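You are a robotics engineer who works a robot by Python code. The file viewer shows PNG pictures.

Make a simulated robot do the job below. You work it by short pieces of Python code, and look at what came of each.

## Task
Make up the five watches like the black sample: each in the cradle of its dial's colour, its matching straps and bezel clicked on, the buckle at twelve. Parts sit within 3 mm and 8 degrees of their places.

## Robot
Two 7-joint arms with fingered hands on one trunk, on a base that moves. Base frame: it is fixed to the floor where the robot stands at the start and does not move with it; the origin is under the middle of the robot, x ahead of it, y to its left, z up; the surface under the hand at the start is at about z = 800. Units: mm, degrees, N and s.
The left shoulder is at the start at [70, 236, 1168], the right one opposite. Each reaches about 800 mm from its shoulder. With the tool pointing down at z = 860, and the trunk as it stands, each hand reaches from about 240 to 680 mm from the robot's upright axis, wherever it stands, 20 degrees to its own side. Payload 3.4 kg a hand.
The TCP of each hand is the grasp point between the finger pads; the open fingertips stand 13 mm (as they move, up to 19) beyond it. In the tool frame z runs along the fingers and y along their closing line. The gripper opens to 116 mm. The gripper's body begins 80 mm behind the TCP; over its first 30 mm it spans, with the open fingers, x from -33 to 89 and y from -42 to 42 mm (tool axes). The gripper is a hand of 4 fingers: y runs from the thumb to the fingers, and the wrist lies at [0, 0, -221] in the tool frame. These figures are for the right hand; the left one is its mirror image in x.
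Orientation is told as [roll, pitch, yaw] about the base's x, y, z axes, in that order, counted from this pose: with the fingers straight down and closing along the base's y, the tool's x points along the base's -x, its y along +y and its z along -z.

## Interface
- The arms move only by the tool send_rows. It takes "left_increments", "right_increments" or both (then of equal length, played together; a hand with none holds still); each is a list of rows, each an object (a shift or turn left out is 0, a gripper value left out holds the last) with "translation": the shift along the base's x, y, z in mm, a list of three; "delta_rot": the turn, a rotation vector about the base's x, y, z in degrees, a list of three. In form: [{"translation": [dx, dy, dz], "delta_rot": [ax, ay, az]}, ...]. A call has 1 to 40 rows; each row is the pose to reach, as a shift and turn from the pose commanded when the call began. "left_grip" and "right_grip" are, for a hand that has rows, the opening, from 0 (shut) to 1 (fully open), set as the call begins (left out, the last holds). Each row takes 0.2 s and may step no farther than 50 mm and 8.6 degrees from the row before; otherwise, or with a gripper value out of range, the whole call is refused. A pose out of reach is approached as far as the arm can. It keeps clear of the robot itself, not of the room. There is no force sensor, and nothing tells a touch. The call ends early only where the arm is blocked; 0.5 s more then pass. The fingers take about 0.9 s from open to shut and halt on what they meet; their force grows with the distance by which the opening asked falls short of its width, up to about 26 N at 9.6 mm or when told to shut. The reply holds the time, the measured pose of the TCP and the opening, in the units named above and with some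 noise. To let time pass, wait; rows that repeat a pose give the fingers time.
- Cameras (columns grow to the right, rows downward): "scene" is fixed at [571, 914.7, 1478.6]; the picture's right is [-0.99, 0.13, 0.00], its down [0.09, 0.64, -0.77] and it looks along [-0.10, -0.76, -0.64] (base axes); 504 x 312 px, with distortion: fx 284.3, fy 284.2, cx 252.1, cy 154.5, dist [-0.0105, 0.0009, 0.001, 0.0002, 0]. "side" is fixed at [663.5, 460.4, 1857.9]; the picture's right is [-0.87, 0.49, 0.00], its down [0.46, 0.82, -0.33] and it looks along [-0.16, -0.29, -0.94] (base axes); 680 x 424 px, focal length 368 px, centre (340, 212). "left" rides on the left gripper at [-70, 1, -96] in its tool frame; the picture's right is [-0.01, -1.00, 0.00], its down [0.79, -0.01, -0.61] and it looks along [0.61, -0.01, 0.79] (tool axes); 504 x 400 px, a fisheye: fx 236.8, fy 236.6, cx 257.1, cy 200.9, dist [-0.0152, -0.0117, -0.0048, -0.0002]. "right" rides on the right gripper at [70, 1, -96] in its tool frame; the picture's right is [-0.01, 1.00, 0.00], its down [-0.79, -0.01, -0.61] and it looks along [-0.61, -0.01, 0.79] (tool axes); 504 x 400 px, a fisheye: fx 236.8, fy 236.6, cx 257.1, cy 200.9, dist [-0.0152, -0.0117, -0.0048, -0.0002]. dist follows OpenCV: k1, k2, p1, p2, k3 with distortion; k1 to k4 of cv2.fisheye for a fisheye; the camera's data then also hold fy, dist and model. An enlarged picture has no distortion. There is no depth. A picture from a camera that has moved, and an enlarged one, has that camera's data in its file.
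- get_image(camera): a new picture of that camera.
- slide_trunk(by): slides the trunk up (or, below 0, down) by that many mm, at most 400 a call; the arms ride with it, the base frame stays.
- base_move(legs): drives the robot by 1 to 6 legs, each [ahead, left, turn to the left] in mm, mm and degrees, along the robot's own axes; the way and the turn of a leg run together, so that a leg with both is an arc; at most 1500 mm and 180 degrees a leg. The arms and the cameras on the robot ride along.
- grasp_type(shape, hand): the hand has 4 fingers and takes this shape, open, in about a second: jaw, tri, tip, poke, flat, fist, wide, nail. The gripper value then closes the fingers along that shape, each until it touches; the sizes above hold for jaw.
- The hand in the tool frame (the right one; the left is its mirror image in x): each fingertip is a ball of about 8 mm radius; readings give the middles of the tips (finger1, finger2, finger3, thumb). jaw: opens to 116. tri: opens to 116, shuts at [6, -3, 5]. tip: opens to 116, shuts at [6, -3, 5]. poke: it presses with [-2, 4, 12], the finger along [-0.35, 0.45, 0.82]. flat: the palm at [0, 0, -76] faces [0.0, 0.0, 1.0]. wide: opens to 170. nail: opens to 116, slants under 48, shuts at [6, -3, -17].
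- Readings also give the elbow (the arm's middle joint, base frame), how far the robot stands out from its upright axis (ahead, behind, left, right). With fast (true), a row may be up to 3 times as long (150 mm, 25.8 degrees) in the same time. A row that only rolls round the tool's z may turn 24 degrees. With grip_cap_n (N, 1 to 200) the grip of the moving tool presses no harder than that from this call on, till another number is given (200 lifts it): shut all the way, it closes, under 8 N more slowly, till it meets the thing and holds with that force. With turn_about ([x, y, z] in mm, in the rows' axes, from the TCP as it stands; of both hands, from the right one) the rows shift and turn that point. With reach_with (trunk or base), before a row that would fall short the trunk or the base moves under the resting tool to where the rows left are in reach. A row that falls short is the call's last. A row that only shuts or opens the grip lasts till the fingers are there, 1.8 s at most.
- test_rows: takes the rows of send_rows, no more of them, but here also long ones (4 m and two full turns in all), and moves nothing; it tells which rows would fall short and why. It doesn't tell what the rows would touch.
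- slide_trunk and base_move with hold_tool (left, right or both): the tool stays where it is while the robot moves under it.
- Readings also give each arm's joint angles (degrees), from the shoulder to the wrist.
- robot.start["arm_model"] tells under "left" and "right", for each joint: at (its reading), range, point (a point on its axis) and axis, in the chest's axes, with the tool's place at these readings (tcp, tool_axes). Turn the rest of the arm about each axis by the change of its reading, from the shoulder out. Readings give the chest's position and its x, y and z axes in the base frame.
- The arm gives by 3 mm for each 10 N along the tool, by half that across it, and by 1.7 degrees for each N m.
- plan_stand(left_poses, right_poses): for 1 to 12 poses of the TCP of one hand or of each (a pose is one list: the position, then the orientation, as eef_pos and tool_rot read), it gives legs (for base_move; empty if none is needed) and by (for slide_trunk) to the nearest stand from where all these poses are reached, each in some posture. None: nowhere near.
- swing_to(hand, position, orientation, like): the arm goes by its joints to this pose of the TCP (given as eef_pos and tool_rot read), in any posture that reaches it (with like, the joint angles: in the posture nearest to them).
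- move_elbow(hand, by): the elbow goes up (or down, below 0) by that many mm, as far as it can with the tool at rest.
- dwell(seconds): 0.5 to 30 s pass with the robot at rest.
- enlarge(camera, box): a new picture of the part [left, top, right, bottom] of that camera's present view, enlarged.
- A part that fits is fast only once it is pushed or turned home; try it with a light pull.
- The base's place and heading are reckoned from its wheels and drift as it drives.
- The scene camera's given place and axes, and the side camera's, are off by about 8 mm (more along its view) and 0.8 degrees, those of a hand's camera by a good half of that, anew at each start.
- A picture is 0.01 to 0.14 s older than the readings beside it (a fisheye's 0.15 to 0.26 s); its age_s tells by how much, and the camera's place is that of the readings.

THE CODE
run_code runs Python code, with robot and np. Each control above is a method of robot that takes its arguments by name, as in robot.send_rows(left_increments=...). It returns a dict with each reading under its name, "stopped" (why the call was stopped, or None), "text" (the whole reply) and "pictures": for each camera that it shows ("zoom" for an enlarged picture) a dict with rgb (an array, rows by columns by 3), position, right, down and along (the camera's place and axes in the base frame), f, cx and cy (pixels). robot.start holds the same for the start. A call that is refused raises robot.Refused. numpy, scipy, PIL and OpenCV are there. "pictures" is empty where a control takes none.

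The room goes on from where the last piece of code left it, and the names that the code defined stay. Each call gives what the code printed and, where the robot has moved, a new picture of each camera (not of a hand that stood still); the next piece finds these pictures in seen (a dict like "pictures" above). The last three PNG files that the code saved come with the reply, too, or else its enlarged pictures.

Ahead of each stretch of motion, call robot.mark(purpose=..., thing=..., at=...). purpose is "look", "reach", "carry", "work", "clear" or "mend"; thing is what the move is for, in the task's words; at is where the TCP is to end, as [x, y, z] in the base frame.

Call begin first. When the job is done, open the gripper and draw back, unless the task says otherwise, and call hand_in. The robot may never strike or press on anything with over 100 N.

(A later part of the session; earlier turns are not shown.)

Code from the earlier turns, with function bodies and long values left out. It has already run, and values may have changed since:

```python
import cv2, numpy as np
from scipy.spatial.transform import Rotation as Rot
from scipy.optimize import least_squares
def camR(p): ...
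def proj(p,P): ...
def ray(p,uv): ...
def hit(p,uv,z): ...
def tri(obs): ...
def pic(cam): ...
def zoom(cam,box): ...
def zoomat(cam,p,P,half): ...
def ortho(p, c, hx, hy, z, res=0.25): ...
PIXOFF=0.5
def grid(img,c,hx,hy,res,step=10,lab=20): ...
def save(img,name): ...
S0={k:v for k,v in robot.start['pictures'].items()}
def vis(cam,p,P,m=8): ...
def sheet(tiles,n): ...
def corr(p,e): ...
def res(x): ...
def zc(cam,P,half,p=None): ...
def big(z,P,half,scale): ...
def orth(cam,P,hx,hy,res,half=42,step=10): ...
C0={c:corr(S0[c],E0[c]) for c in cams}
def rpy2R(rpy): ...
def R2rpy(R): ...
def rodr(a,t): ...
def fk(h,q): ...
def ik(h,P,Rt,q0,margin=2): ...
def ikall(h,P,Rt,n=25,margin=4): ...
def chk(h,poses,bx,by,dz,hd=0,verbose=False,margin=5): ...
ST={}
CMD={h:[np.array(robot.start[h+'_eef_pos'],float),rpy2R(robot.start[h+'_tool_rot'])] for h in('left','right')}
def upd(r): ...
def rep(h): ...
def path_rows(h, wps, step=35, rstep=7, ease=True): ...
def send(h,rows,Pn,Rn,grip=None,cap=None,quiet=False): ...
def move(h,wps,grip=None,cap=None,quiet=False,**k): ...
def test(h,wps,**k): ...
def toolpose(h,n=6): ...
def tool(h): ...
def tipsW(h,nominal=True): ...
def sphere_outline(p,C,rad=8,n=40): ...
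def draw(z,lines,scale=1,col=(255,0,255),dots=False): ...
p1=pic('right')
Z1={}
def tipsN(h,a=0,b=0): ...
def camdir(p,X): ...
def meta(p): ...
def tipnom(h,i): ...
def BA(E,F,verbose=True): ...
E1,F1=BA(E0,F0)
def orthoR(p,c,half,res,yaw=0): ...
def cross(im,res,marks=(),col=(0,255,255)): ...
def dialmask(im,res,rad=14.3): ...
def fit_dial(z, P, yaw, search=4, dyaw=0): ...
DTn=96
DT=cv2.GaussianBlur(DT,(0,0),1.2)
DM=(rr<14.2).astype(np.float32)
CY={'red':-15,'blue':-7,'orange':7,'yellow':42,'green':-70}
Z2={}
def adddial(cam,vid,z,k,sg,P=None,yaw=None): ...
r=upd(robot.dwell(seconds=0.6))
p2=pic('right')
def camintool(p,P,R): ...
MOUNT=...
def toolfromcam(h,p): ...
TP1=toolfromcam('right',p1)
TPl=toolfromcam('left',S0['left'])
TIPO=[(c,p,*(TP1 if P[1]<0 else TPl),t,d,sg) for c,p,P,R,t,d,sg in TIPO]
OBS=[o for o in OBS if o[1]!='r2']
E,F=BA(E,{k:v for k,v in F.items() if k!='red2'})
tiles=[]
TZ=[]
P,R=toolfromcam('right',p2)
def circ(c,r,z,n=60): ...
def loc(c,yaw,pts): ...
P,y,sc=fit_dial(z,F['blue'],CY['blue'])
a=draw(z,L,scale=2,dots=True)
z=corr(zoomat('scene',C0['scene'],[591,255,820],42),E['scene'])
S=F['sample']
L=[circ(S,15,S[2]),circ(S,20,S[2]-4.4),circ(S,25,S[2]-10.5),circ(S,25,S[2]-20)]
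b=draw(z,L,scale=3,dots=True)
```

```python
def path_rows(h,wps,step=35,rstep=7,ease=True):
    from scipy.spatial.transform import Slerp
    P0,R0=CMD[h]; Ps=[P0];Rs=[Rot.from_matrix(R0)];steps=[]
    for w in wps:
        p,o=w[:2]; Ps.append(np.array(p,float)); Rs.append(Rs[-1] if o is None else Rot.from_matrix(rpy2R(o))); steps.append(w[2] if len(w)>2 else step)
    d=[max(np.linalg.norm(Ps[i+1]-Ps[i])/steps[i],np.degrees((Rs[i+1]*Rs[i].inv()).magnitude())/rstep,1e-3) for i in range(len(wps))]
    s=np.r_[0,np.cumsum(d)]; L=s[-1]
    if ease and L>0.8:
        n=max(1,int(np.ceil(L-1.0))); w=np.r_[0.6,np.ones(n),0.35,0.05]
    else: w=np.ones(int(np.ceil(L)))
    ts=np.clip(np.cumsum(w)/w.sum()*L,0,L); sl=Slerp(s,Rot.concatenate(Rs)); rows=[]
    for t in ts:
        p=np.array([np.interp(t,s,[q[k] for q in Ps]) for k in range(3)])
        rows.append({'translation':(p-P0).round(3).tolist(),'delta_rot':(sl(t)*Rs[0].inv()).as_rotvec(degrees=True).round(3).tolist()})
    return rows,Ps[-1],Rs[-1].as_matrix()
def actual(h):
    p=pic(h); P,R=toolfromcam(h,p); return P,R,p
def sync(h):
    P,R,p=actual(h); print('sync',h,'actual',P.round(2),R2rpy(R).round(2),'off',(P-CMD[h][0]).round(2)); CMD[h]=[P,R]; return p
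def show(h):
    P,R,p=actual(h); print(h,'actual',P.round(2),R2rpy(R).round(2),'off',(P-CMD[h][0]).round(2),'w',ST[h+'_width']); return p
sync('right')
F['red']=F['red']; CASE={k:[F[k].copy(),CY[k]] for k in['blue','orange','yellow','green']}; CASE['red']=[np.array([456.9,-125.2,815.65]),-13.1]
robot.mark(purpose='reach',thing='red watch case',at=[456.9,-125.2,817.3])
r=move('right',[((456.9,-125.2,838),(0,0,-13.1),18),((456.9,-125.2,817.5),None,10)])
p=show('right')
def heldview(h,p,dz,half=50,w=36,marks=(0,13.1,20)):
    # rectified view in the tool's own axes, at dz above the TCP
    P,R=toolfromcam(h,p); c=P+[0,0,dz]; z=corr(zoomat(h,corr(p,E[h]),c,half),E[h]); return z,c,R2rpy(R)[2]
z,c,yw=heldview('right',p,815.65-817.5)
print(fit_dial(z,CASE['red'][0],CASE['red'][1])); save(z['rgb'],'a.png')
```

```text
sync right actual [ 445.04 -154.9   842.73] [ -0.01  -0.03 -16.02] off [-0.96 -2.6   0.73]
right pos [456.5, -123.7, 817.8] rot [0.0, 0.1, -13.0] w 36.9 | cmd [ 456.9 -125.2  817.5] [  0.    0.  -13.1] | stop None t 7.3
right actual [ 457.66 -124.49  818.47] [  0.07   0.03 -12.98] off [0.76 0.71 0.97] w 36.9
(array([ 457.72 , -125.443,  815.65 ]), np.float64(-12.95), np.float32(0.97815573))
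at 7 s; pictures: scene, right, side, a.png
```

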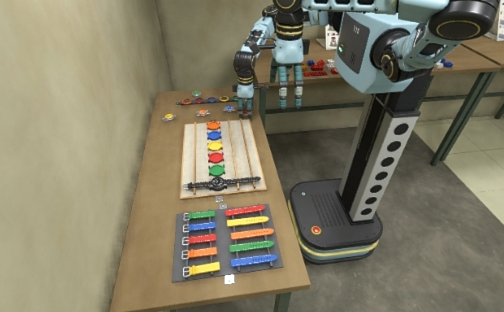

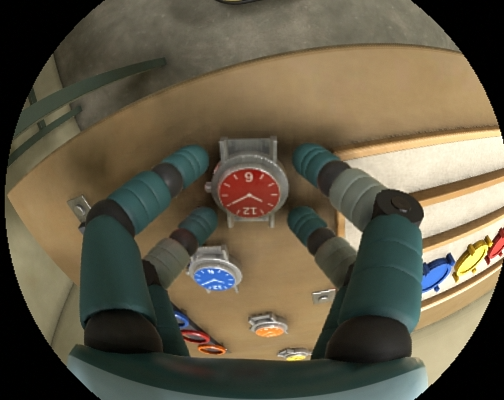

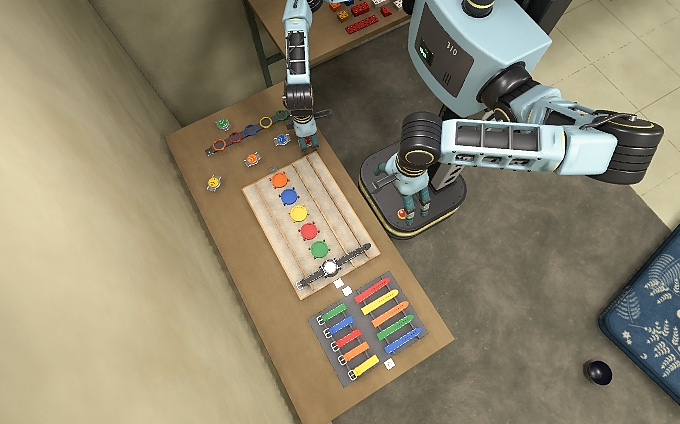

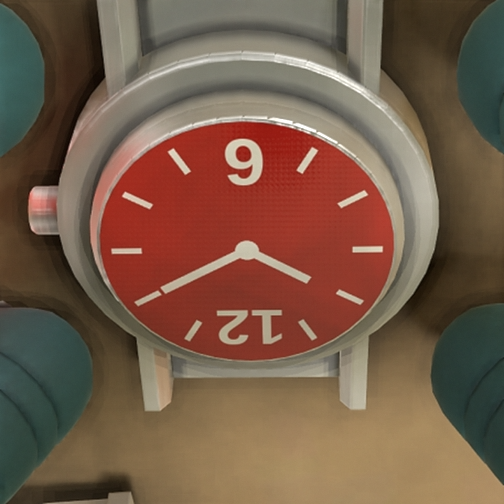

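```python
def fit_dial3(z,P,yaw):
    # also the height, from the dial's apparent size (moving along the sight line)
    P,yaw,sc=fit_dial(z,P,yaw); o=np.array(z['position']); ds=np.linspace(-0.03,0.03,13); S=[]
    for d in ds:
        Q=o+(P-o)*(1+d); im=orthoR(z,Q,DTn*0.15+1e-6,0.15,yaw); m,_=dialmask(im,0.15); m=cv2.GaussianBlur(m,(0,0),1.2)
        S.append(np.corrcoef(m[DM>0],DT[DM>0])[0,1])
    S=np.array(S);i=int(np.clip(S.argmax(),2,10)); c=np.polyfit(ds[i-2:i+3],S[i-2:i+3],2); d=-c[1]/2/c[0]
    return o+(P-o)*(1+d),yaw,S.max()
print(fit_dial3(z,CASE['red'][0],CASE['red'][1]))
for k,zz in[('blue',Z2['blue']),('red',Z1['red']),('blue',Z1['blue'])]: print(k,fit_dial3(corr(zz,E['right']),F[k],CY[k]))
def nudge(h,d,grip=None,cap=None,n=1,rot=None):
    rows=[{'translation':(np.array(d,float)*(i+1)/n).tolist(),'delta_rot':(np.array(rot if rot is not None else [0,0,0],float)*(i+1)/n).tolist()} for i in range(n)]
    Rn=CMD[h][1] if rot is None else Rot.from_rotvec(rot,degrees=True).as_matrix()@CMD[h][1]
    return send(h,rows,CMD[h][0]+d,Rn,grip,cap)
r=nudge('right',[0,-0.6,-1.0],grip=0,cap=14,n=3); print(r['right_fingertips'])
p=show('right'); z,c,yw=heldview('right',p,-2); print(fit_dial3(z,CASE['red'][0],CASE['red'][1])); save(z['rgb'],'a.png')
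```

```text
(array([ 458.008, -125.531,  815.237]), np.float64(-12.95), np.float64(0.9793035426584704))
blue (array([ 525.313, -170.137,  815.722]), np.float64(-7.699999999999999), np.float64(0.9924793286825814))
red (array([ 445.769, -153.473,  814.839]), np.float64(-15.7), np.float64(0.9998087442905897))
blue (array([ 523.694, -169.709,  815.046]), np.float64(-7.699999999999999), np.float64(0.9909366660061355))
right pos [455.5, -124.2, 819.4] rot [0.0, 0.0, -13.0] w 16.0 | cmd [ 456.9 -125.8  816.5] [  0.    0.  -13.1] | stop None t 8.9
[[19.2, 15.6, 3.2], [-18.9, 15.8, 3.6], [-19.1, -14.6, 3.2], [18.9, -11.7, 2.5]]
right actual [ 457.44 -124.85  820.02] [  0.07  -0.01 -12.95] off [0.54 0.95 3.52] w 16.0
(array([ 458.217, -124.545,  814.706]), np.float64(-14.6), np.float64(0.8951736575040039))
at 9 s; pictures: scene, right, side, a.png
```

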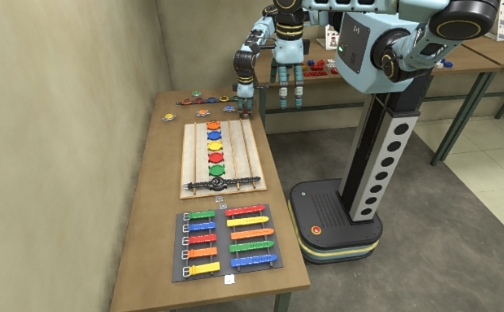

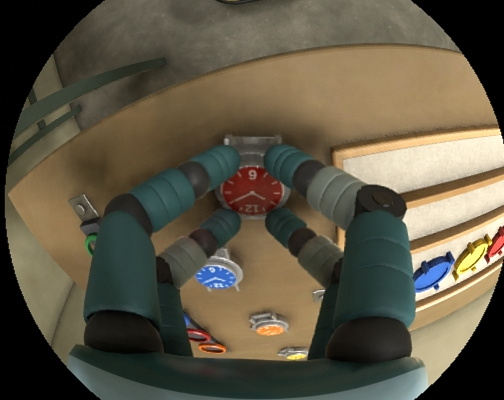

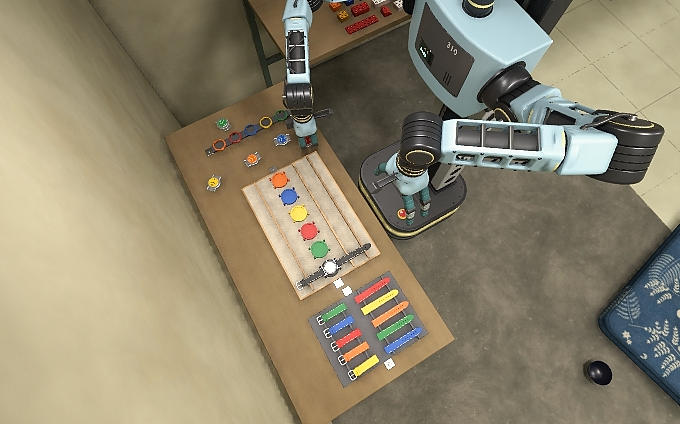

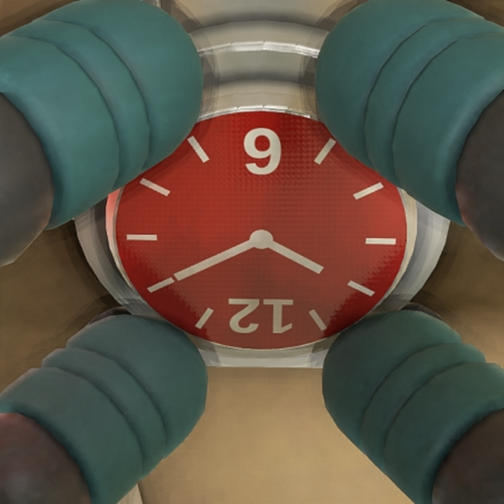

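```python
robot.mark(purpose='mend',thing='red watch case',at=[457.5,-125.2,815])
r=nudge('right',[0,0,0],grip=36,n=1); print(r['right_fingertips'])
r=move('right',[(CMD['right'][0]+[0,0,-3.0],None,1.5)]); print(r['right_fingertips'])
p=show('right'); z,c,yw=heldview('right',p,-2); print(fit_dial3(z,[458,-125,815],-14)); save(z['rgb'],'a.png')
```

```text
right pos [455.6, -124.9, 816.9] rot [0.0, 0.1, -13.0] w 36.6 | cmd [ 456.9 -125.8  816.5] [  0.    0.  -13.1] | stop None t 10.1
[[19.0, 27.4, 5.1], [-19.2, 25.8, 4.9], [-19.2, -25.4, 4.4], [17.7, -26.7, 5.1]]
right pos [456.1, -125.5, 814.0] rot [0.0, 0.1, -13.0] w 36.2 | cmd [ 456.9 -125.8  813.5] [  0.    0.  -13.1] | stop None t 10.9
[[19.0, 26.6, 5.1], [-19.2, 25.8, 4.9], [-19.2, -25.4, 4.4], [17.7, -26.7, 5.1]]
right actual [ 457.01 -125.64  814.8 ] [  0.1    0.08 -12.92] off [0.11 0.16 1.3 ] w 36.2
(array([ 457.803, -124.462,  814.64 ]), np.float64(-14.35), np.float64(0.9757078163259402))
at 11 s; pictures: scene, right, side, a.png
```

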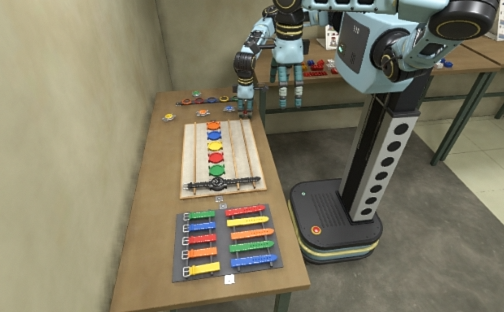

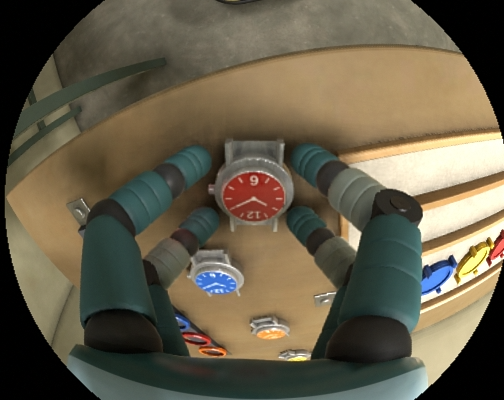

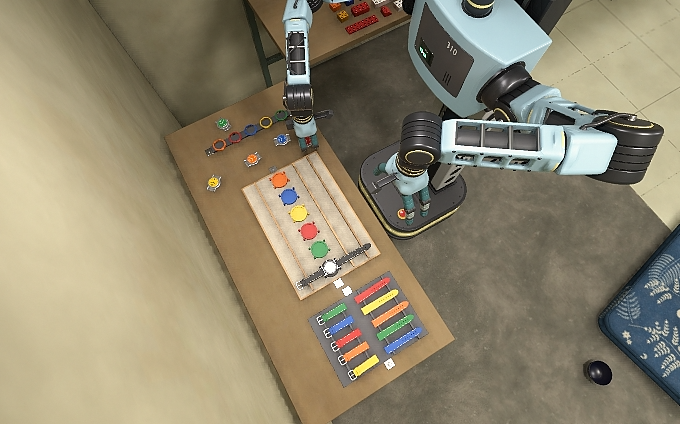

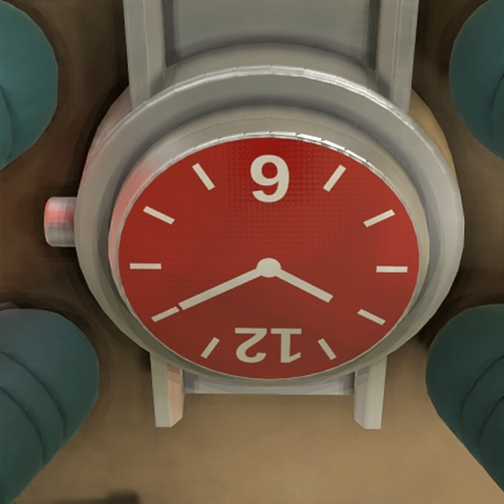

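```python
r=nudge('right',[0.4,0.8,-1.8],n=2); print(r['right_fingertips'])
p=show('right'); z,c,yw=heldview('right',p,-2); print(fit_dial3(z,[458,-125,815],-14))
```

```text
right pos [456.4, -125.0, 813.8] rot [0.0, 0.1, -13.0] w 36.2 | cmd [ 457.3 -125.   811.7] [  0.    0.  -13.1] | stop None t 11.7
[[19.0, 26.6, 5.1], [-19.2, 25.8, 4.9], [-19.2, -25.4, 4.4], [17.7, -26.7, 5.1]]
right actual [ 457.68 -124.17  814.86] [  0.09   0.04 -12.93] off [0.38 0.83 3.16] w 36.2
(array([ 458.329, -123.455,  815.89 ]), np.float64(-14.35), np.float64(0.9761449237777527))
at 12 s; pictures: scene, side, 167_zoom.png
```

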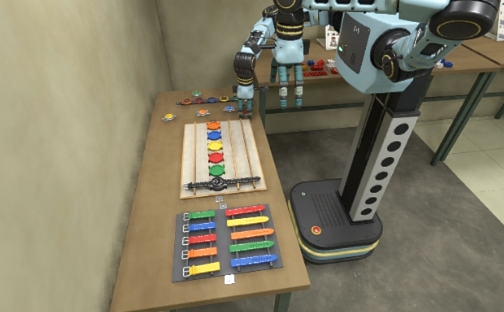

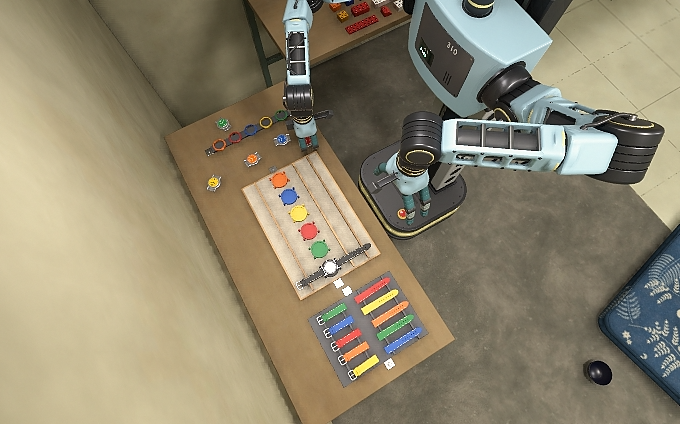

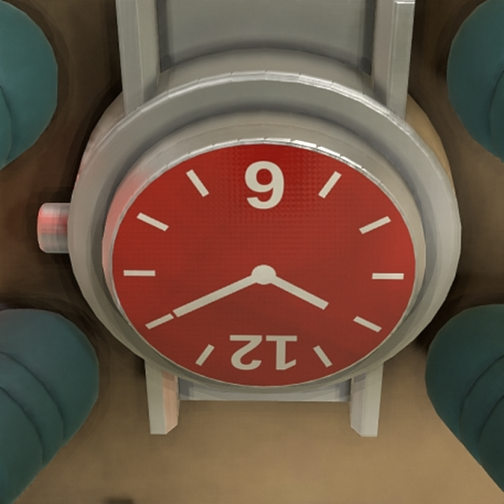

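```python
def rel(h,p,dz=1.0,half=50,yaw=None):
    P,R=toolfromcam(h,p); c=P+[0,0,dz]; z=corr(zoomat(h,corr(p,E[h]),c,half),E[h]); yw=R2rpy(R)[2]
    Q,y,sc=fit_dial3(z,c,yw); d=Rot.from_euler('z',-yw,degrees=True).apply(Q-P)
    print('dial in hand axes',d.round(2),'yaw',round(y-yw,2),'score',round(sc,2)); return z,d,y-yw
r=nudge('right',[0,0.3,0.2],grip=0,cap=7,n=1); print(r['right_fingertips'])
p=show('right'); z,d,dy=rel('right',p); save(z['rgb'],'a.png')
```

```text
right pos [457.8, -123.7, 814.6] rot [0.0, 0.1, -13.0] w 22.2 | cmd [ 457.3 -124.7  811.9] [  0.    0.  -13.1] | stop None t 12.5
[[19.5, 20.1, 5.3], [-19.6, 20.0, 5.7], [-18.6, -19.4, 4.1], [17.7, -19.4, 5.2]]
right actual [ 458.7  -122.44  814.59] [  0.13   0.08 -12.97] off [1.4  2.26 2.69] w 22.2
dial in hand axes [0.45 0.1  1.06] yaw -1.0 score 0.97
at 13 s; pictures: scene, right, side, a.png
```

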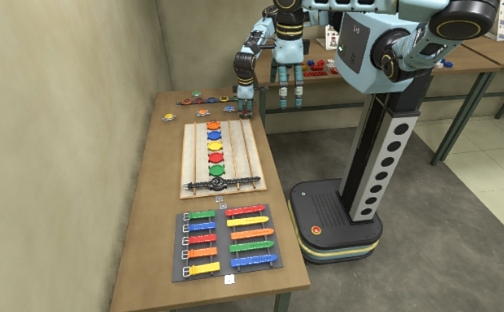

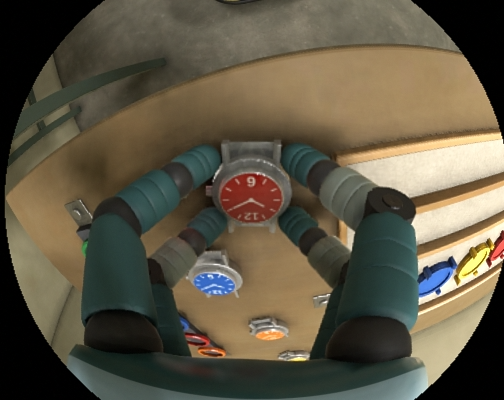

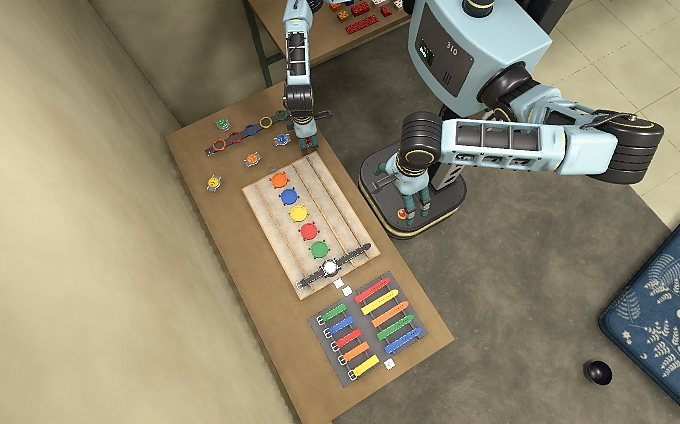

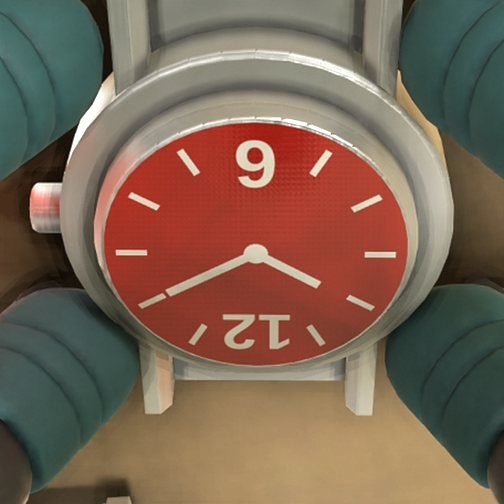

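```python
robot.mark(purpose='carry',thing='red watch case',at=[592,150,832])
P=CMD['right'][0]
r=move('right',[(P+[0,0,14],None,7),(P+[5,10,60],(0,0,0.8),25)]); print(r['right_fingertips'])
p=show('right'); z,d,dy=rel('right',p); save(z['rgb'],'a.png')
```

```text
right pos [461.1, -114.0, 871.5] rot [0.0, 0.0, 0.9] w 23.5 | cmd [ 462.3 -114.7  871.9] [0.  0.  0.8] | stop None t 14.1
[[19.2, 18.7, 5.0], [-18.7, 19.2, 4.0], [-19.1, -19.3, 3.4], [18.0, -18.9, 4.2]]
right actual [ 462.9  -114.44  873.21] [ 0.18 -0.18  0.78] off [0.6  0.26 1.31] w 23.5
dial in hand axes [-0.11  0.28  1.62] yaw 0.0 score 0.97
at 14 s; pictures: scene, right, side, a.png
```

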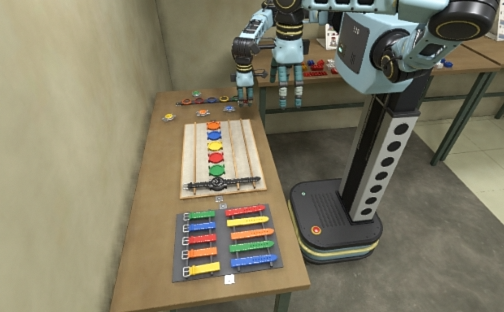

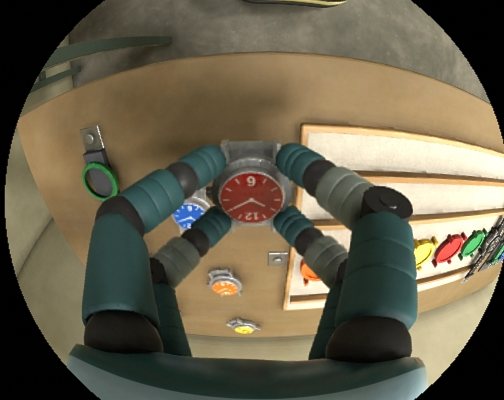

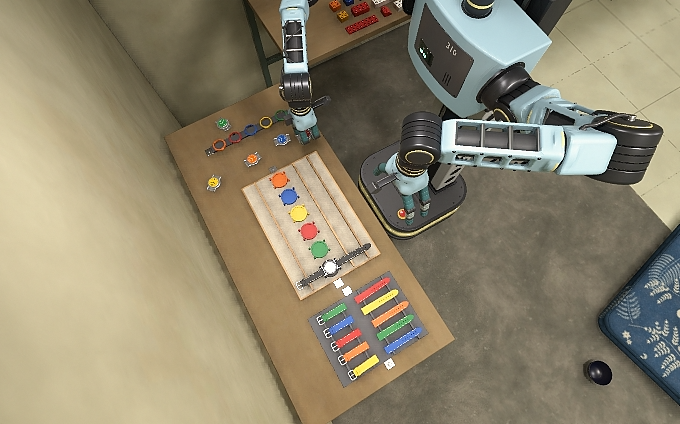

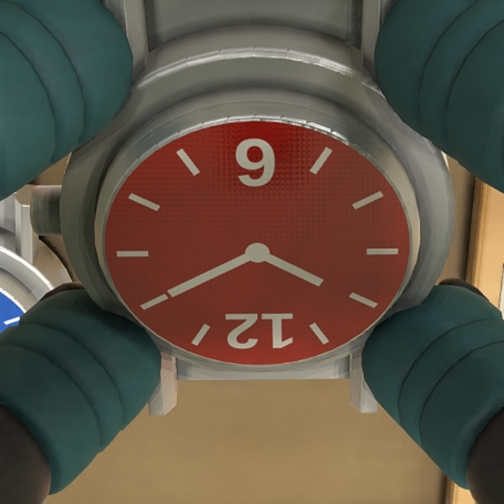

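```python
from scipy.ndimage import map_coordinates, gaussian_filter
COL={'red':(200,50,50),'blue':(60,100,200),'orange':(245,125,50),'yellow':(240,210,60),'green':(65,160,90)}
def chroma(img,k):
    g=img.astype(np.float32)+8; c=g/g.sum(-1,keepdims=True); t=np.array(COL[k],float)+8; t/=t.sum()
    return -np.linalg.norm(c-t,axis=-1)
def edgefit(z,f,model,x0,srch=(3,1.5,0.8),minG=0.03,pol=True):
    # model(x)->(points,normals pointing out of the thing); f high inside
    x=np.array(x0,float); f=gaussian_filter(f,0.8)
    for sr in srch:
        P,N=model(x); s=np.arange(-sr,sr+1e-6,0.05); Q=P[:,None]+N[:,None]*s[None,:,None]; uv=proj(z,Q)-PIXOFF
        H,W=f.shape; ok=((uv[...,0]>1)&(uv[...,0]<W-2)&(uv[...,1]>1)&(uv[...,1]<H-2)).all(1)
        v=map_coordinates(f,[uv[...,1],uv[...,0]],order=1,mode='nearest'); k=6
        g=v[:,:-2*k]-v[:,2*k:]; g=g if pol else np.abs(g); g=gaussian_filter(g,(0,2)); j=g.argmax(1); G=g.max(1)
        ok&=(G>minG)&(j>0)&(j<g.shape[1]-1)
        if callable(getattr(model,'gate',None)): ok&=model.gate(v,j+k)
        U=uv[np.arange(len(P)),j+k]+PIXOFF
        if ok.sum()<8: return x,9,0,U[ok]
        def res(y):
            P,N=model(y); a=proj(z,P);b=proj(z,P+N*0.1); T=np.cross(N,[0,0,1.]); t=proj(z,P+T*0.1)-a; t/=np.linalg.norm(t,axis=1,keepdims=True)
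            n=np.stack([-t[:,1],t[:,0]],1); return (((U-a)*n).sum(1)/(((b-a)*n).sum(1)/0.1))[ok]
        r=least_squares(res,x,loss='cauchy',f_scale=0.2); x=r.x
    inl=np.abs(r.fun)<0.4
    return x,np.sqrt(np.mean(r.fun[inl]**2)) if inl.any() else 9,int(inl.sum()),U[ok][inl]
def cradle_model(z,fitz=False,zr=None,R=25):
    a=np.radians(np.arange(0,360,3.0)); N=np.stack([np.cos(a),np.sin(a),0*a],1)
    def m(x):
        zz=x[2] if fitz else zr; c=np.array([x[0],x[1],zz]); 
        if not hasattr(m,'near'): m.near=((np.array(z['position'])-c-R*N)*N).sum(1)>0
        P=c+R*N; P[m.near,2]-=8; return P,N
    return m
ZR=F['sample'][2]-10.5
CR={}
for k,y in dict(orange=-42,blue=22,yellow=86,red=150,green=213).items():
    out=[]
    for cam in('side','scene'):
        z=corr(zoomat(cam,C0[cam],[594,y,ZR],42),E[cam]); x,rms,n,U=edgefit(z,chroma(z['rgb'],k),cradle_model(z,zr=ZR),[595.5-(y+42)*0.015,y],srch=(4,2,1.2)); out.append((x.round(2),round(rms,2),n))
    CR[k]=np.r_[out[0][0],ZR]; print(k,out)
print(F['sample'])
```

```text
orange [(array([595.32, -42.23]), np.float64(0.15), 110), (array([595.26, -42.02]), np.float64(0.19), 53)]
blue [(array([594.45,  21.81]), np.float64(0.21), 86), (array([594.26,  21.69]), np.float64(0.18), 42)]
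yellow [(array([593.4 ,  85.55]), np.float64(0.1), 106), (array([593.36,  86.21]), np.float64(0.19), 56)]
red [(array([592.53, 149.55]), np.float64(0.17), 110), (array([592.99, 150.38]), np.float64(0.19), 45)]
green [(array([591.6 , 213.58]), np.float64(0.19), 91), (array([591.4 , 213.85]), np.float64(0.18), 46)]
[590.899 277.406 829.068]
at 14 s; pictures: 184_zoom.png, 185_zoom.png, 186_zoom.png
```

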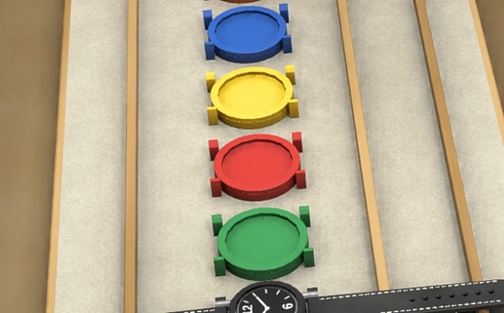

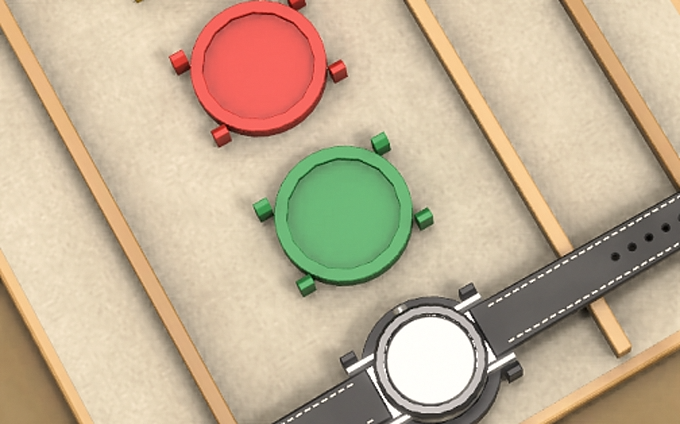

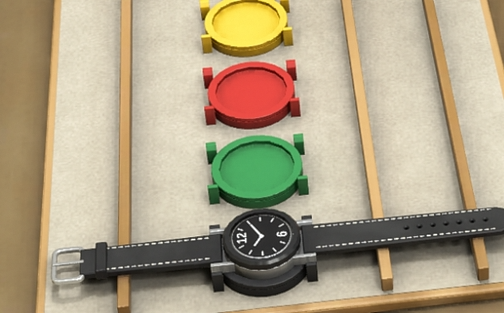

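```python
BY=0.83
for i,k in enumerate(['orange','blue','yellow','red','green']): CR[k]=np.array([595.32-0.928*i,-42.23+63.95*i,ZR])
r=upd(robot.base_move(legs=[[185,68,0]])); print(r['text'])
p=pic('right'); P,R=toolfromcam('right',p); print(P,R2rpy(R)); z,d,dy=rel('right',p)
```

```text
t: 16.5
left_eef_pos: [580.7, 324.7, 1119.5]
left_tool_rot: [0.0, 0.0, 0.0]
left_width: 115.8
left_shape: jaw
left_fingertips: [[-19.1, 66.0, 5.2], [18.7, 65.9, 4.3], [18.4, -65.7, 5.1], [-19.0, -65.6, 4.9]]
left_joint angles: [-14.4, 132.1, 31.9, 112.6, -48.2, 84.6, -52.0]
left_elbow: [324.9, 497.2, 1350.6]
right_eef_pos: [644.4, -47.6, 871.8]
right_tool_rot: [0.0, -0.1, 0.9]
right_width: 23.5
right_shape: tip
right_fingertips: [[19.2, 18.7, 5.0], [-18.7, 19.2, 4.0], [-19.1, -19.3, 3.4], [18.0, -18.9, 4.2]]
right_joint angles: [83.2, 36.1, -94.7, 100.4, 82.9, -82.3, -25.8]
right_elbow: [490.9, -307.5, 1138.6]
trunk travel left (down, up): [-675.0, 265.0]
robot x, y, heading: [183.8, 64.9, -0.1]
stands out: [508.0, 263.0, 507.0, 438.0]
chest position: [185.6, 65.9, 1168.6]
chest axes: [[1.0, 0.001, -0.002], [-0.001, 1.0, -0.0003], [0.002, 0.0003, 1.0]]
[645.88  -48.211 873.233] [ 0.106 -0.109  0.826]
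dial in hand axes [0.06 0.27 1.41] yaw 0.0 score 0.75
at 16 s; pictures: scene, right, left, side, 189_zoom.png
```

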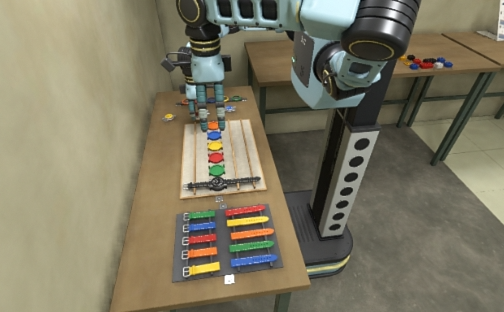

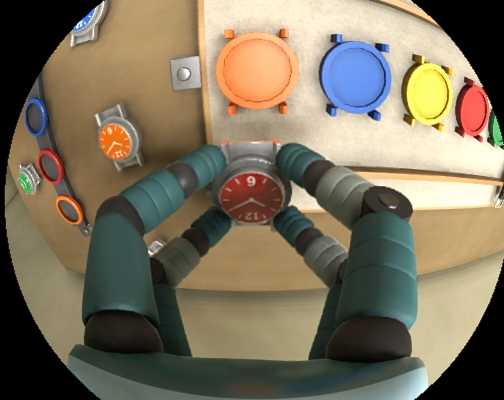

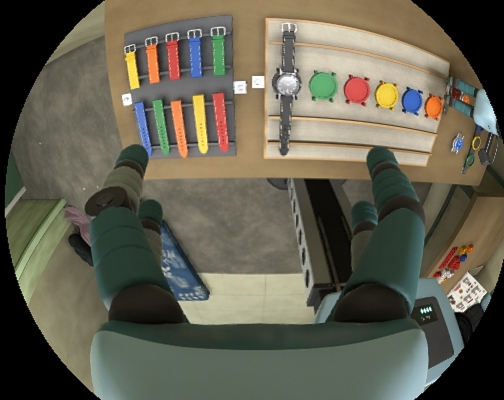

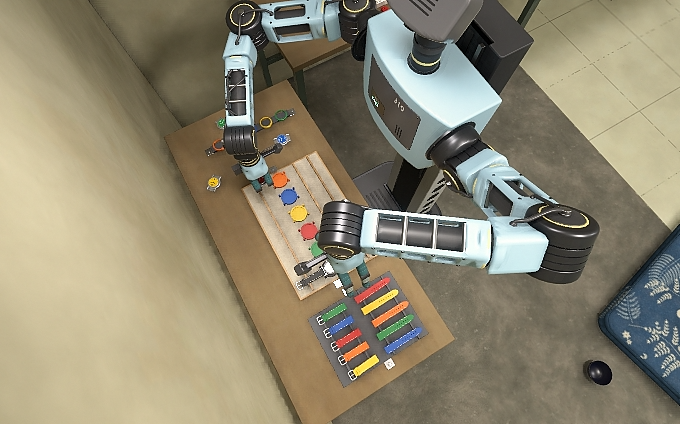

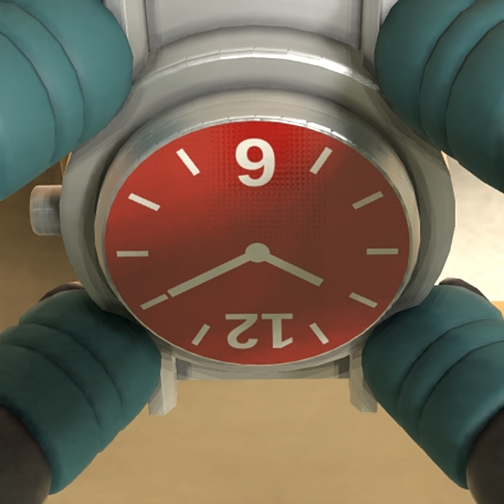

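```python
def meas_cradle(h,p,k,guess,fitz=False,half=50,srch=(4,2,1.0)):
    z=corr(zoomat(h,corr(p,E[h]),guess,half),E[h])
    x,rms,n,U=edgefit(z,chroma(z['rgb'],k),cradle_model(z,fitz=fitz,zr=guess[2]),guess[:3] if fitz else guess[:2],srch=srch)
    return z,x,rms,n,U
tiles=[]
for k in['orange','blue','yellow','red']:
    z,x,rms,n,U=meas_cradle('right',p,k,CR[k],half=55); z,x3,rms3,n3,U=meas_cradle('right',p,k,np.r_[x,ZR],fitz=True,half=55,srch=(1.5,1))
    print(k,x-CR[k][:2],round(rms,2),n,'|',x3-CR[k],round(rms3,2),n3)
    tiles.append(draw(z,[circ(x,25,ZR),circ(x,20.7,ZR),circ(x,25,ZR-8)],dots=True))
for k in['orange','green']:
    z=corr(zoomat('right',corr(p,E['right']),CASE[k][0],42),E['right']); Q,y,sc=fit_dial(z,*CASE[k],search=8); print(k,Q-CASE[k][0],y-CASE[k][1],sc, fit_dial3(z,Q,y)[0]-CASE[k][0])
pl=pic('left')
for k in['orange','blue','yellow','red','green']:
    z,x,rms,n,U=meas_cradle('left',pl,k,CR[k],half=42); print('left',k,x-CR[k][:2],round(rms,2),n)
save(sheet(tiles,2),'a.png')
```

```text
orange [ 0.683 -1.591] 0.18 20 | [ 0.702 -1.78  -0.582] 0.17 20
blue [-3.027 -1.086] 0.18 45 | [-3.083 -0.942 -0.522] 0.19 44
yellow [-3.129 -2.468] 0.13 105 | [-3.097 -2.259 -0.287] 0.13 104
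red [-3.086 -2.194] 0.15 88 | [-3.03  -1.257 -0.687] 0.12 93
orange [-2.915 -4.077  0.   ] 0.0 0.98725736 [-3.347 -3.262  1.103]
green [-2.565 -5.886  0.   ] 0.15000000000000568 0.58837736 [-3.342 -3.446  1.3  ]
left orange [-2.476 -4.585] 0.23 43
left blue [-2.154 -4.357] 0.2 56
left yellow [-1.836 -3.804] 0.15 106
left red [-1.655 -3.698] 0.18 108
left green [-1.511 -3.557] 0.2 97
at 16 s; pictures: a.png
```

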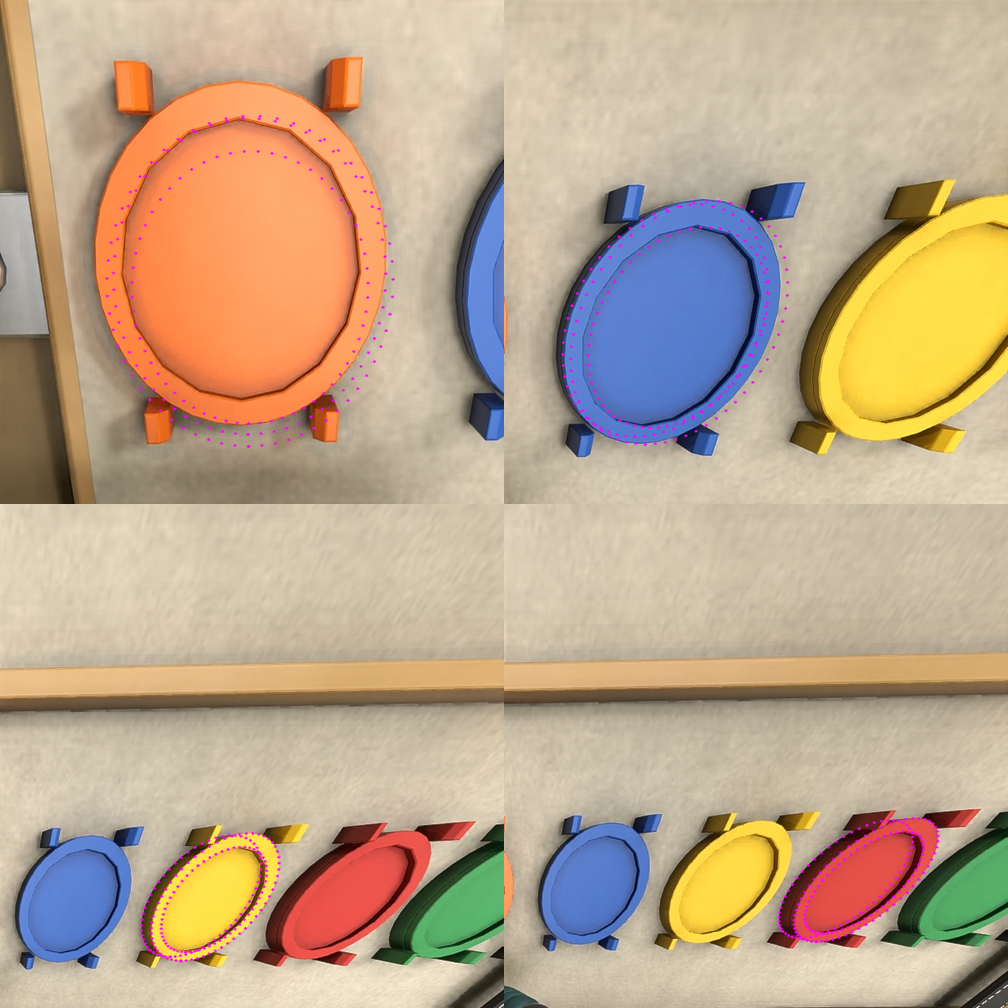

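```python
def chroma(img,k):
    g=img.astype(np.float32)+8; c=g/g.sum(-1,keepdims=True); t=np.array(COL[k],float)+8; t/=t.sum(); b=np.array([0.36,0.34,0.30])
    d=t-b; s=((c-b)@d)/(d@d); off=np.linalg.norm(c-b-s[...,None]*d,axis=-1)/np.linalg.norm(d)
    return np.clip(s-1.0*off,0.1,0.75)
def meas_cradle(h,p,k,guess,fitz=False,half=50,srch=(3,1.5,0.8)):
    z=corr(zoomat(h,corr(p,E[h]),guess,half),E[h])
    x,rms,n,U=edgefit(z,chroma(z['rgb'],k),cradle_model(z,fitz=fitz,zr=guess[2]),guess[:3] if fitz else guess[:2],srch=srch,minG=0.2)
    return z,x,rms,n,U
tiles=[]
for k in['orange','blue','yellow','red']:
    z,x,rms,n,U=meas_cradle('right',p,k,CR[k]+[-3,-3,0],half=55); z,x3,rms3,n3,U=meas_cradle('right',p,k,np.r_[x,ZR],fitz=True,half=55,srch=(1.5,1))
    print(k,x-CR[k][:2],round(rms,2),n,'|',x3-CR[k],round(rms3,2),n3)
    tiles.append(draw(z,[circ(x,25,ZR),circ(x,20.7,ZR),circ(x,25,ZR-8)],dots=True,scale=1.5))
save(sheet(tiles[:2],2),'a.png')
```

```text
orange [-3.351 -3.288] 0.13 113 | [-3.385 -3.28   0.702] 0.04 114
blue [-3.26  -2.943] 0.06 71 | [-3.235 -2.843 -0.148] 0.1 74
yellow [-3.096 -2.359] 0.14 84 | [-3.077 -1.976 -0.551] 0.14 71
red [-3.096 -2.244] 0.21 42 | [-2.985 -0.726 -1.067] 0.07 43
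at 16 s; pictures: a.png
```

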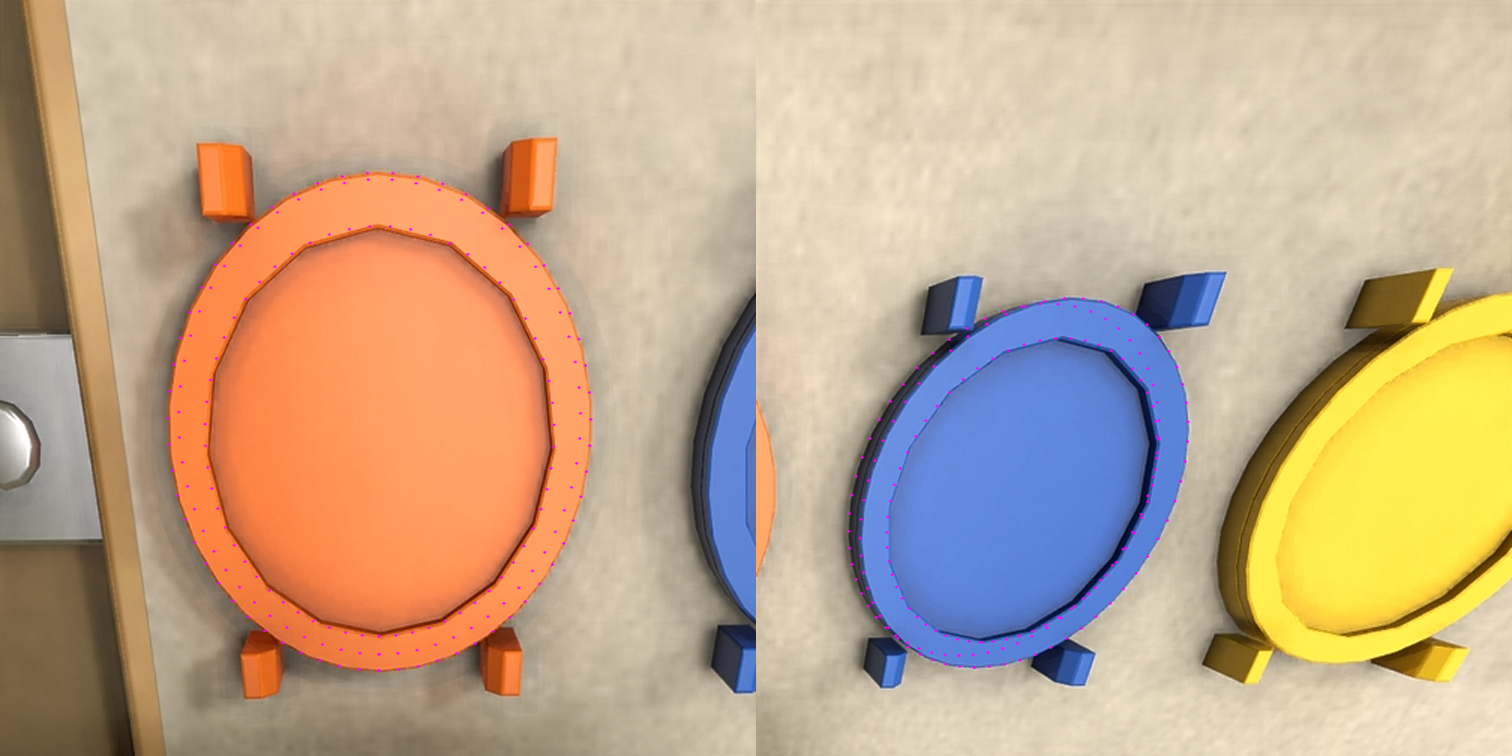

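```python
OFF=np.array([-3.2,-3.1,0])
CMD['right']=[np.array([645.6,-48.0,873.2]),rpy2R([0.08,-0.1,0.85])]
tgt=CR['red']+OFF
test('right',[((tgt[0],tgt[1],854),(0,0,BY)),((tgt[0],tgt[1],834),None)])
r=move('right',[((tgt[0]+6,tgt[1]-25,868),(0,0,BY),40),((tgt[0],tgt[1],854),None,20)])
p=show('right'); z,d,dy=rel('right',p)
z,x,rms,n,U=meas_cradle('right',p,'red',tgt,half=60); print(x-tgt[:2],rms,n)
im=draw(z,[circ(x,25,ZR),circ(x,20.7,ZR),circ(x,25,ZR-8)],dots=True,scale=2)
for u in U: cv2.circle(im,tuple((u*2).astype(int)),2,(0,255,0),-1)
save(im,'a.png')
```

```text
every row is in reach
right fingertips at the last pose, as now bent (base frame): [[570.0, 165.0, 829.0], [608.0, 166.0, 829.0], [609.0, 128.0, 829.0], [572.0, 127.0, 829.0]]
right pos [589.9, 148.5, 852.4] rot [-0.1, 0.0, 0.7] w 23.5 | cmd [589.3 146.5 854. ] [0.  0.  0.8] | stop None t 18.3
right actual [591.47 149.16 853.72] [-0.03 -0.1   0.82] off [ 2.13  2.64 -0.28] w 23.5
dial in hand axes [0.04 0.27 1.39] yaw 0.0 score 0.94
[2.679 3.277] 0.07786629501761438 28
at 18 s; pictures: scene, right, side, a.png
```

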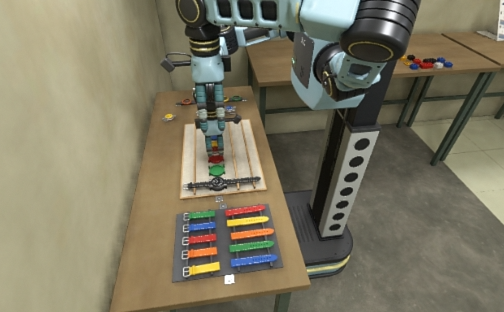

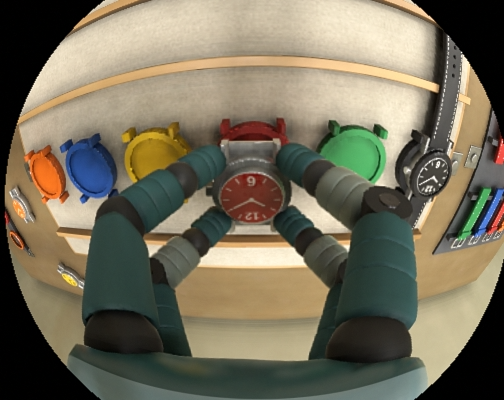

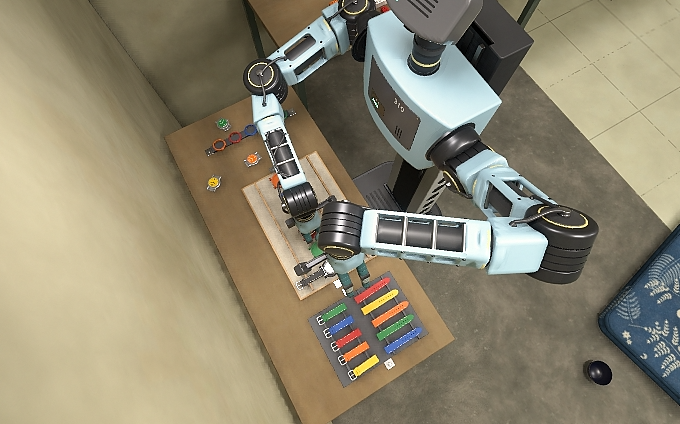

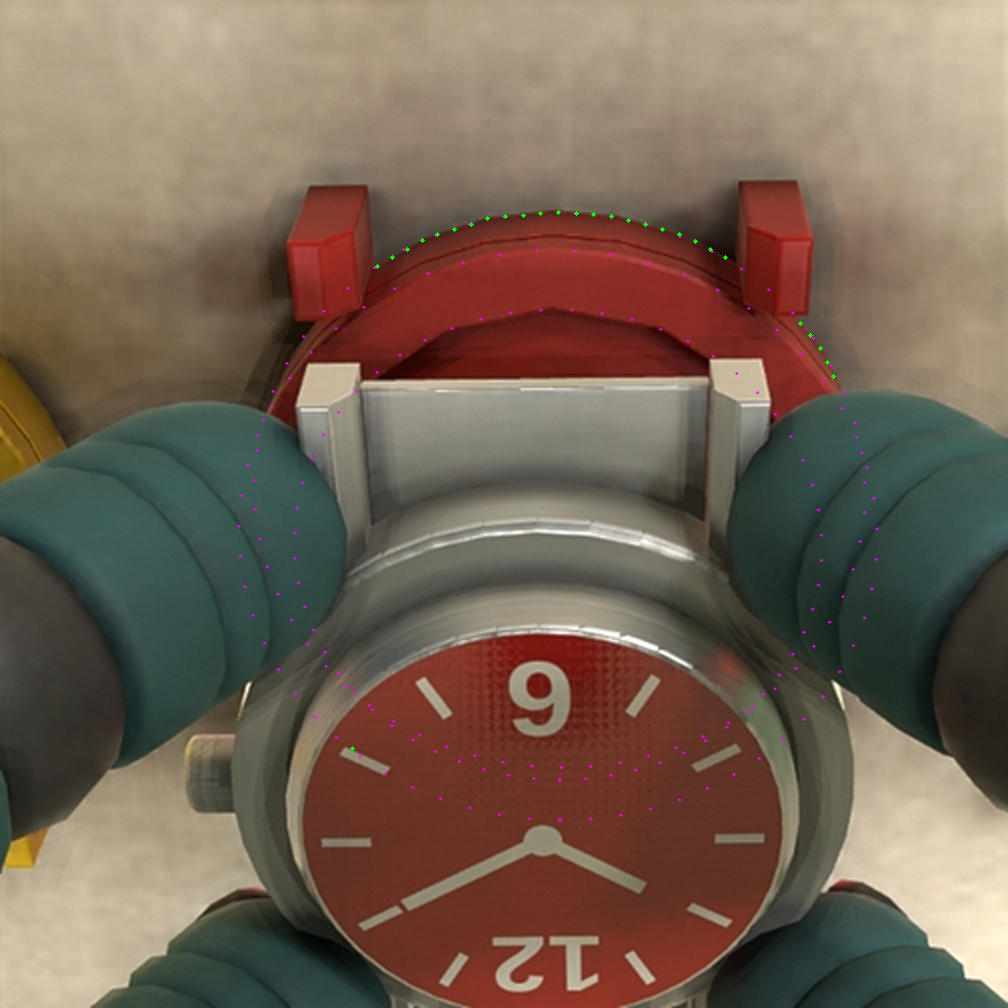

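```python
ORD=['orange','blue','yellow','red','green']
def BT(b,Pl):
    # board pose b=(x,y,z,yaw) : origin at the yellow cradle's centre, rim top
    return loc(b[:3],b[3],Pl)
CL={k:np.array([0,64.0*(i-2),0]) for i,k in enumerate(ORD)}
FILLED={}
def edge_search(z,f,P,N,sr,minG,k=6):
    s=np.arange(-sr,sr+1e-6,0.05); Q=P[:,None]+N[:,None]*s[None,:,None]; uv=proj(z,Q)-PIXOFF
    H,W=f.shape; ok=((uv[...,0]>1)&(uv[...,0]<W-2)&(uv[...,1]>1)&(uv[...,1]<H-2)).all(1)
    v=map_coordinates(f,[uv[...,1],uv[...,0]],order=1,mode='nearest')
    g=gaussian_filter(v[:,:-2*k]-v[:,2*k:],(0,2)); j=g.argmax(1); G=g.max(1)
    ok&=(G>minG)&(j>0)&(j<g.shape[1]-1)
    return uv[np.arange(len(P)),j+k]+PIXOFF,ok
def edge_res(z,U,P,N):
    a=proj(z,P);b=proj(z,P+N*0.1); T=np.cross(N,[0,0,1.]); t=proj(z,P+T*0.1)-a; t/=np.linalg.norm(t,axis=1,keepdims=True)
    n=np.stack([-t[:,1],t[:,0]],1); return ((U-a)*n).sum(1)/(((b-a)*n).sum(1)/0.1)
def handmask(img):
    g=img.astype(np.float32); r,gg,b=g[...,0],g[...,1],g[...,2]
    teal=(gg>r*1.18)&(b>r*1.18)&(np.abs(gg-b)<0.2*gg); dark=g.max(-1)<60
    return teal
def board_fit(h,p,b0,use=None,verbose=True,fixyaw=None):
    pc=corr(p,E[h]); feats=[]; o=np.array(pc['position'])
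    a=np.radians(np.arange(0,360,4.0)); N=np.stack([np.cos(a),np.sin(a),0*a],1)
    for k in (use or ORD):
        c=BT(b0,CL[k])
        if not vis(h,pc,c,30) or np.linalg.norm((c-o)[:2])>230: continue
        z=corr(zoomat(h,pc,c,50),E[h]); f=gaussian_filter(chroma(z['rgb'],k),0.8)
        near=((o-c-25*N)*N).sum(1)>0; Pl=CL[k]+25*N; Pl[near,2]-=8
        keep=~((np.abs(np.abs(N[:,1]*25)-16)<3.5)&(np.abs(N[:,0])>0.6))
        if k in FILLED: keep&=near
        hm=cv2.dilate(handmask(z['rgb']).astype(np.uint8),np.ones((9,9),np.uint8))
        feats.append((k,z,f,Pl[keep],N[keep],hm))
    b=np.array(b0,float)
    for sr in(3.5,1.8,0.9):
        D=[]
        for k,z,f,Pl,Nl,hm in feats:
            U,ok=edge_search(z,f,BT(b,Pl),Nl,sr,0.2); ij=np.clip(U.astype(int),0,503); ok&=hm[ij[:,1],ij[:,0]]==0; D.append((z,U[ok],Pl[ok],Nl[ok],k))
        def res(y):
            r=[edge_res(z,U,BT(y,Pl),Nl) for z,U,Pl,Nl,k in D if len(U)]
            return np.concatenate(r+[[(y[3]-b0[3])*(1 if fixyaw is None else 30),(y[2]-b0[2])*0.1]])
        s=least_squares(res,b,loss='cauchy',f_scale=0.2); b=s.x
    if verbose: print('board',b.round(2),[(k,int((np.abs(edge_res(z,U,BT(b,Pl),Nl))<0.35).sum()),len(U)) for z,U,Pl,Nl,k in D if len(U)],'rms',np.sqrt(np.mean(s.fun[np.abs(s.fun)<0.35]**2)).round(2))
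    return b
def inhand(h,p,X):
    P,R=toolfromcam(h,p); return Rot.from_euler('z',-R2rpy(R)[2],degrees=True).apply(np.array(X)-P)
b=board_fit('right',p,np.r_[CR['yellow']+[-0.5,0.2,0],BY]); print('cradle in hand',inhand('right',p,BT(b,CL['red'])),b[3]-R2rpy(toolfromcam('right',p)[1])[2])
z=corr(zoomat('right',corr(p,E['right']),F['sample'],42),E['right']); Q,y,sc=fit_dial3(z,F['sample'],0.8); print('sample',Q,y,sc,Q-BT(b,[0,192,0]))
z=corr(zoomat('right',corr(p,E['right']),BT(b,[-62,64,1.7]),50),E['right'])
save(np.hstack([cross(orthoR(z,BT(b,[-62,64,1.7]),20,0.06,b[3]),0.06,(0,2.5)),cv2.resize(z['rgb'],(667,667))]),'a.png')
```

```text
board [593.28  85.79 817.37   0.78] [('blue', 43, 48), ('yellow', 36, 36), ('red', 19, 20), ('green', 26, 26)] rms 0.11
cradle in hand [  0.952   0.612 -36.35 ] -0.03934993957510824
sample [590.307 277.674 828.829] 0.9500000000000002 0.9893800541831297 [-0.366 -0.1   11.457]
at 18 s; pictures: a.png
```

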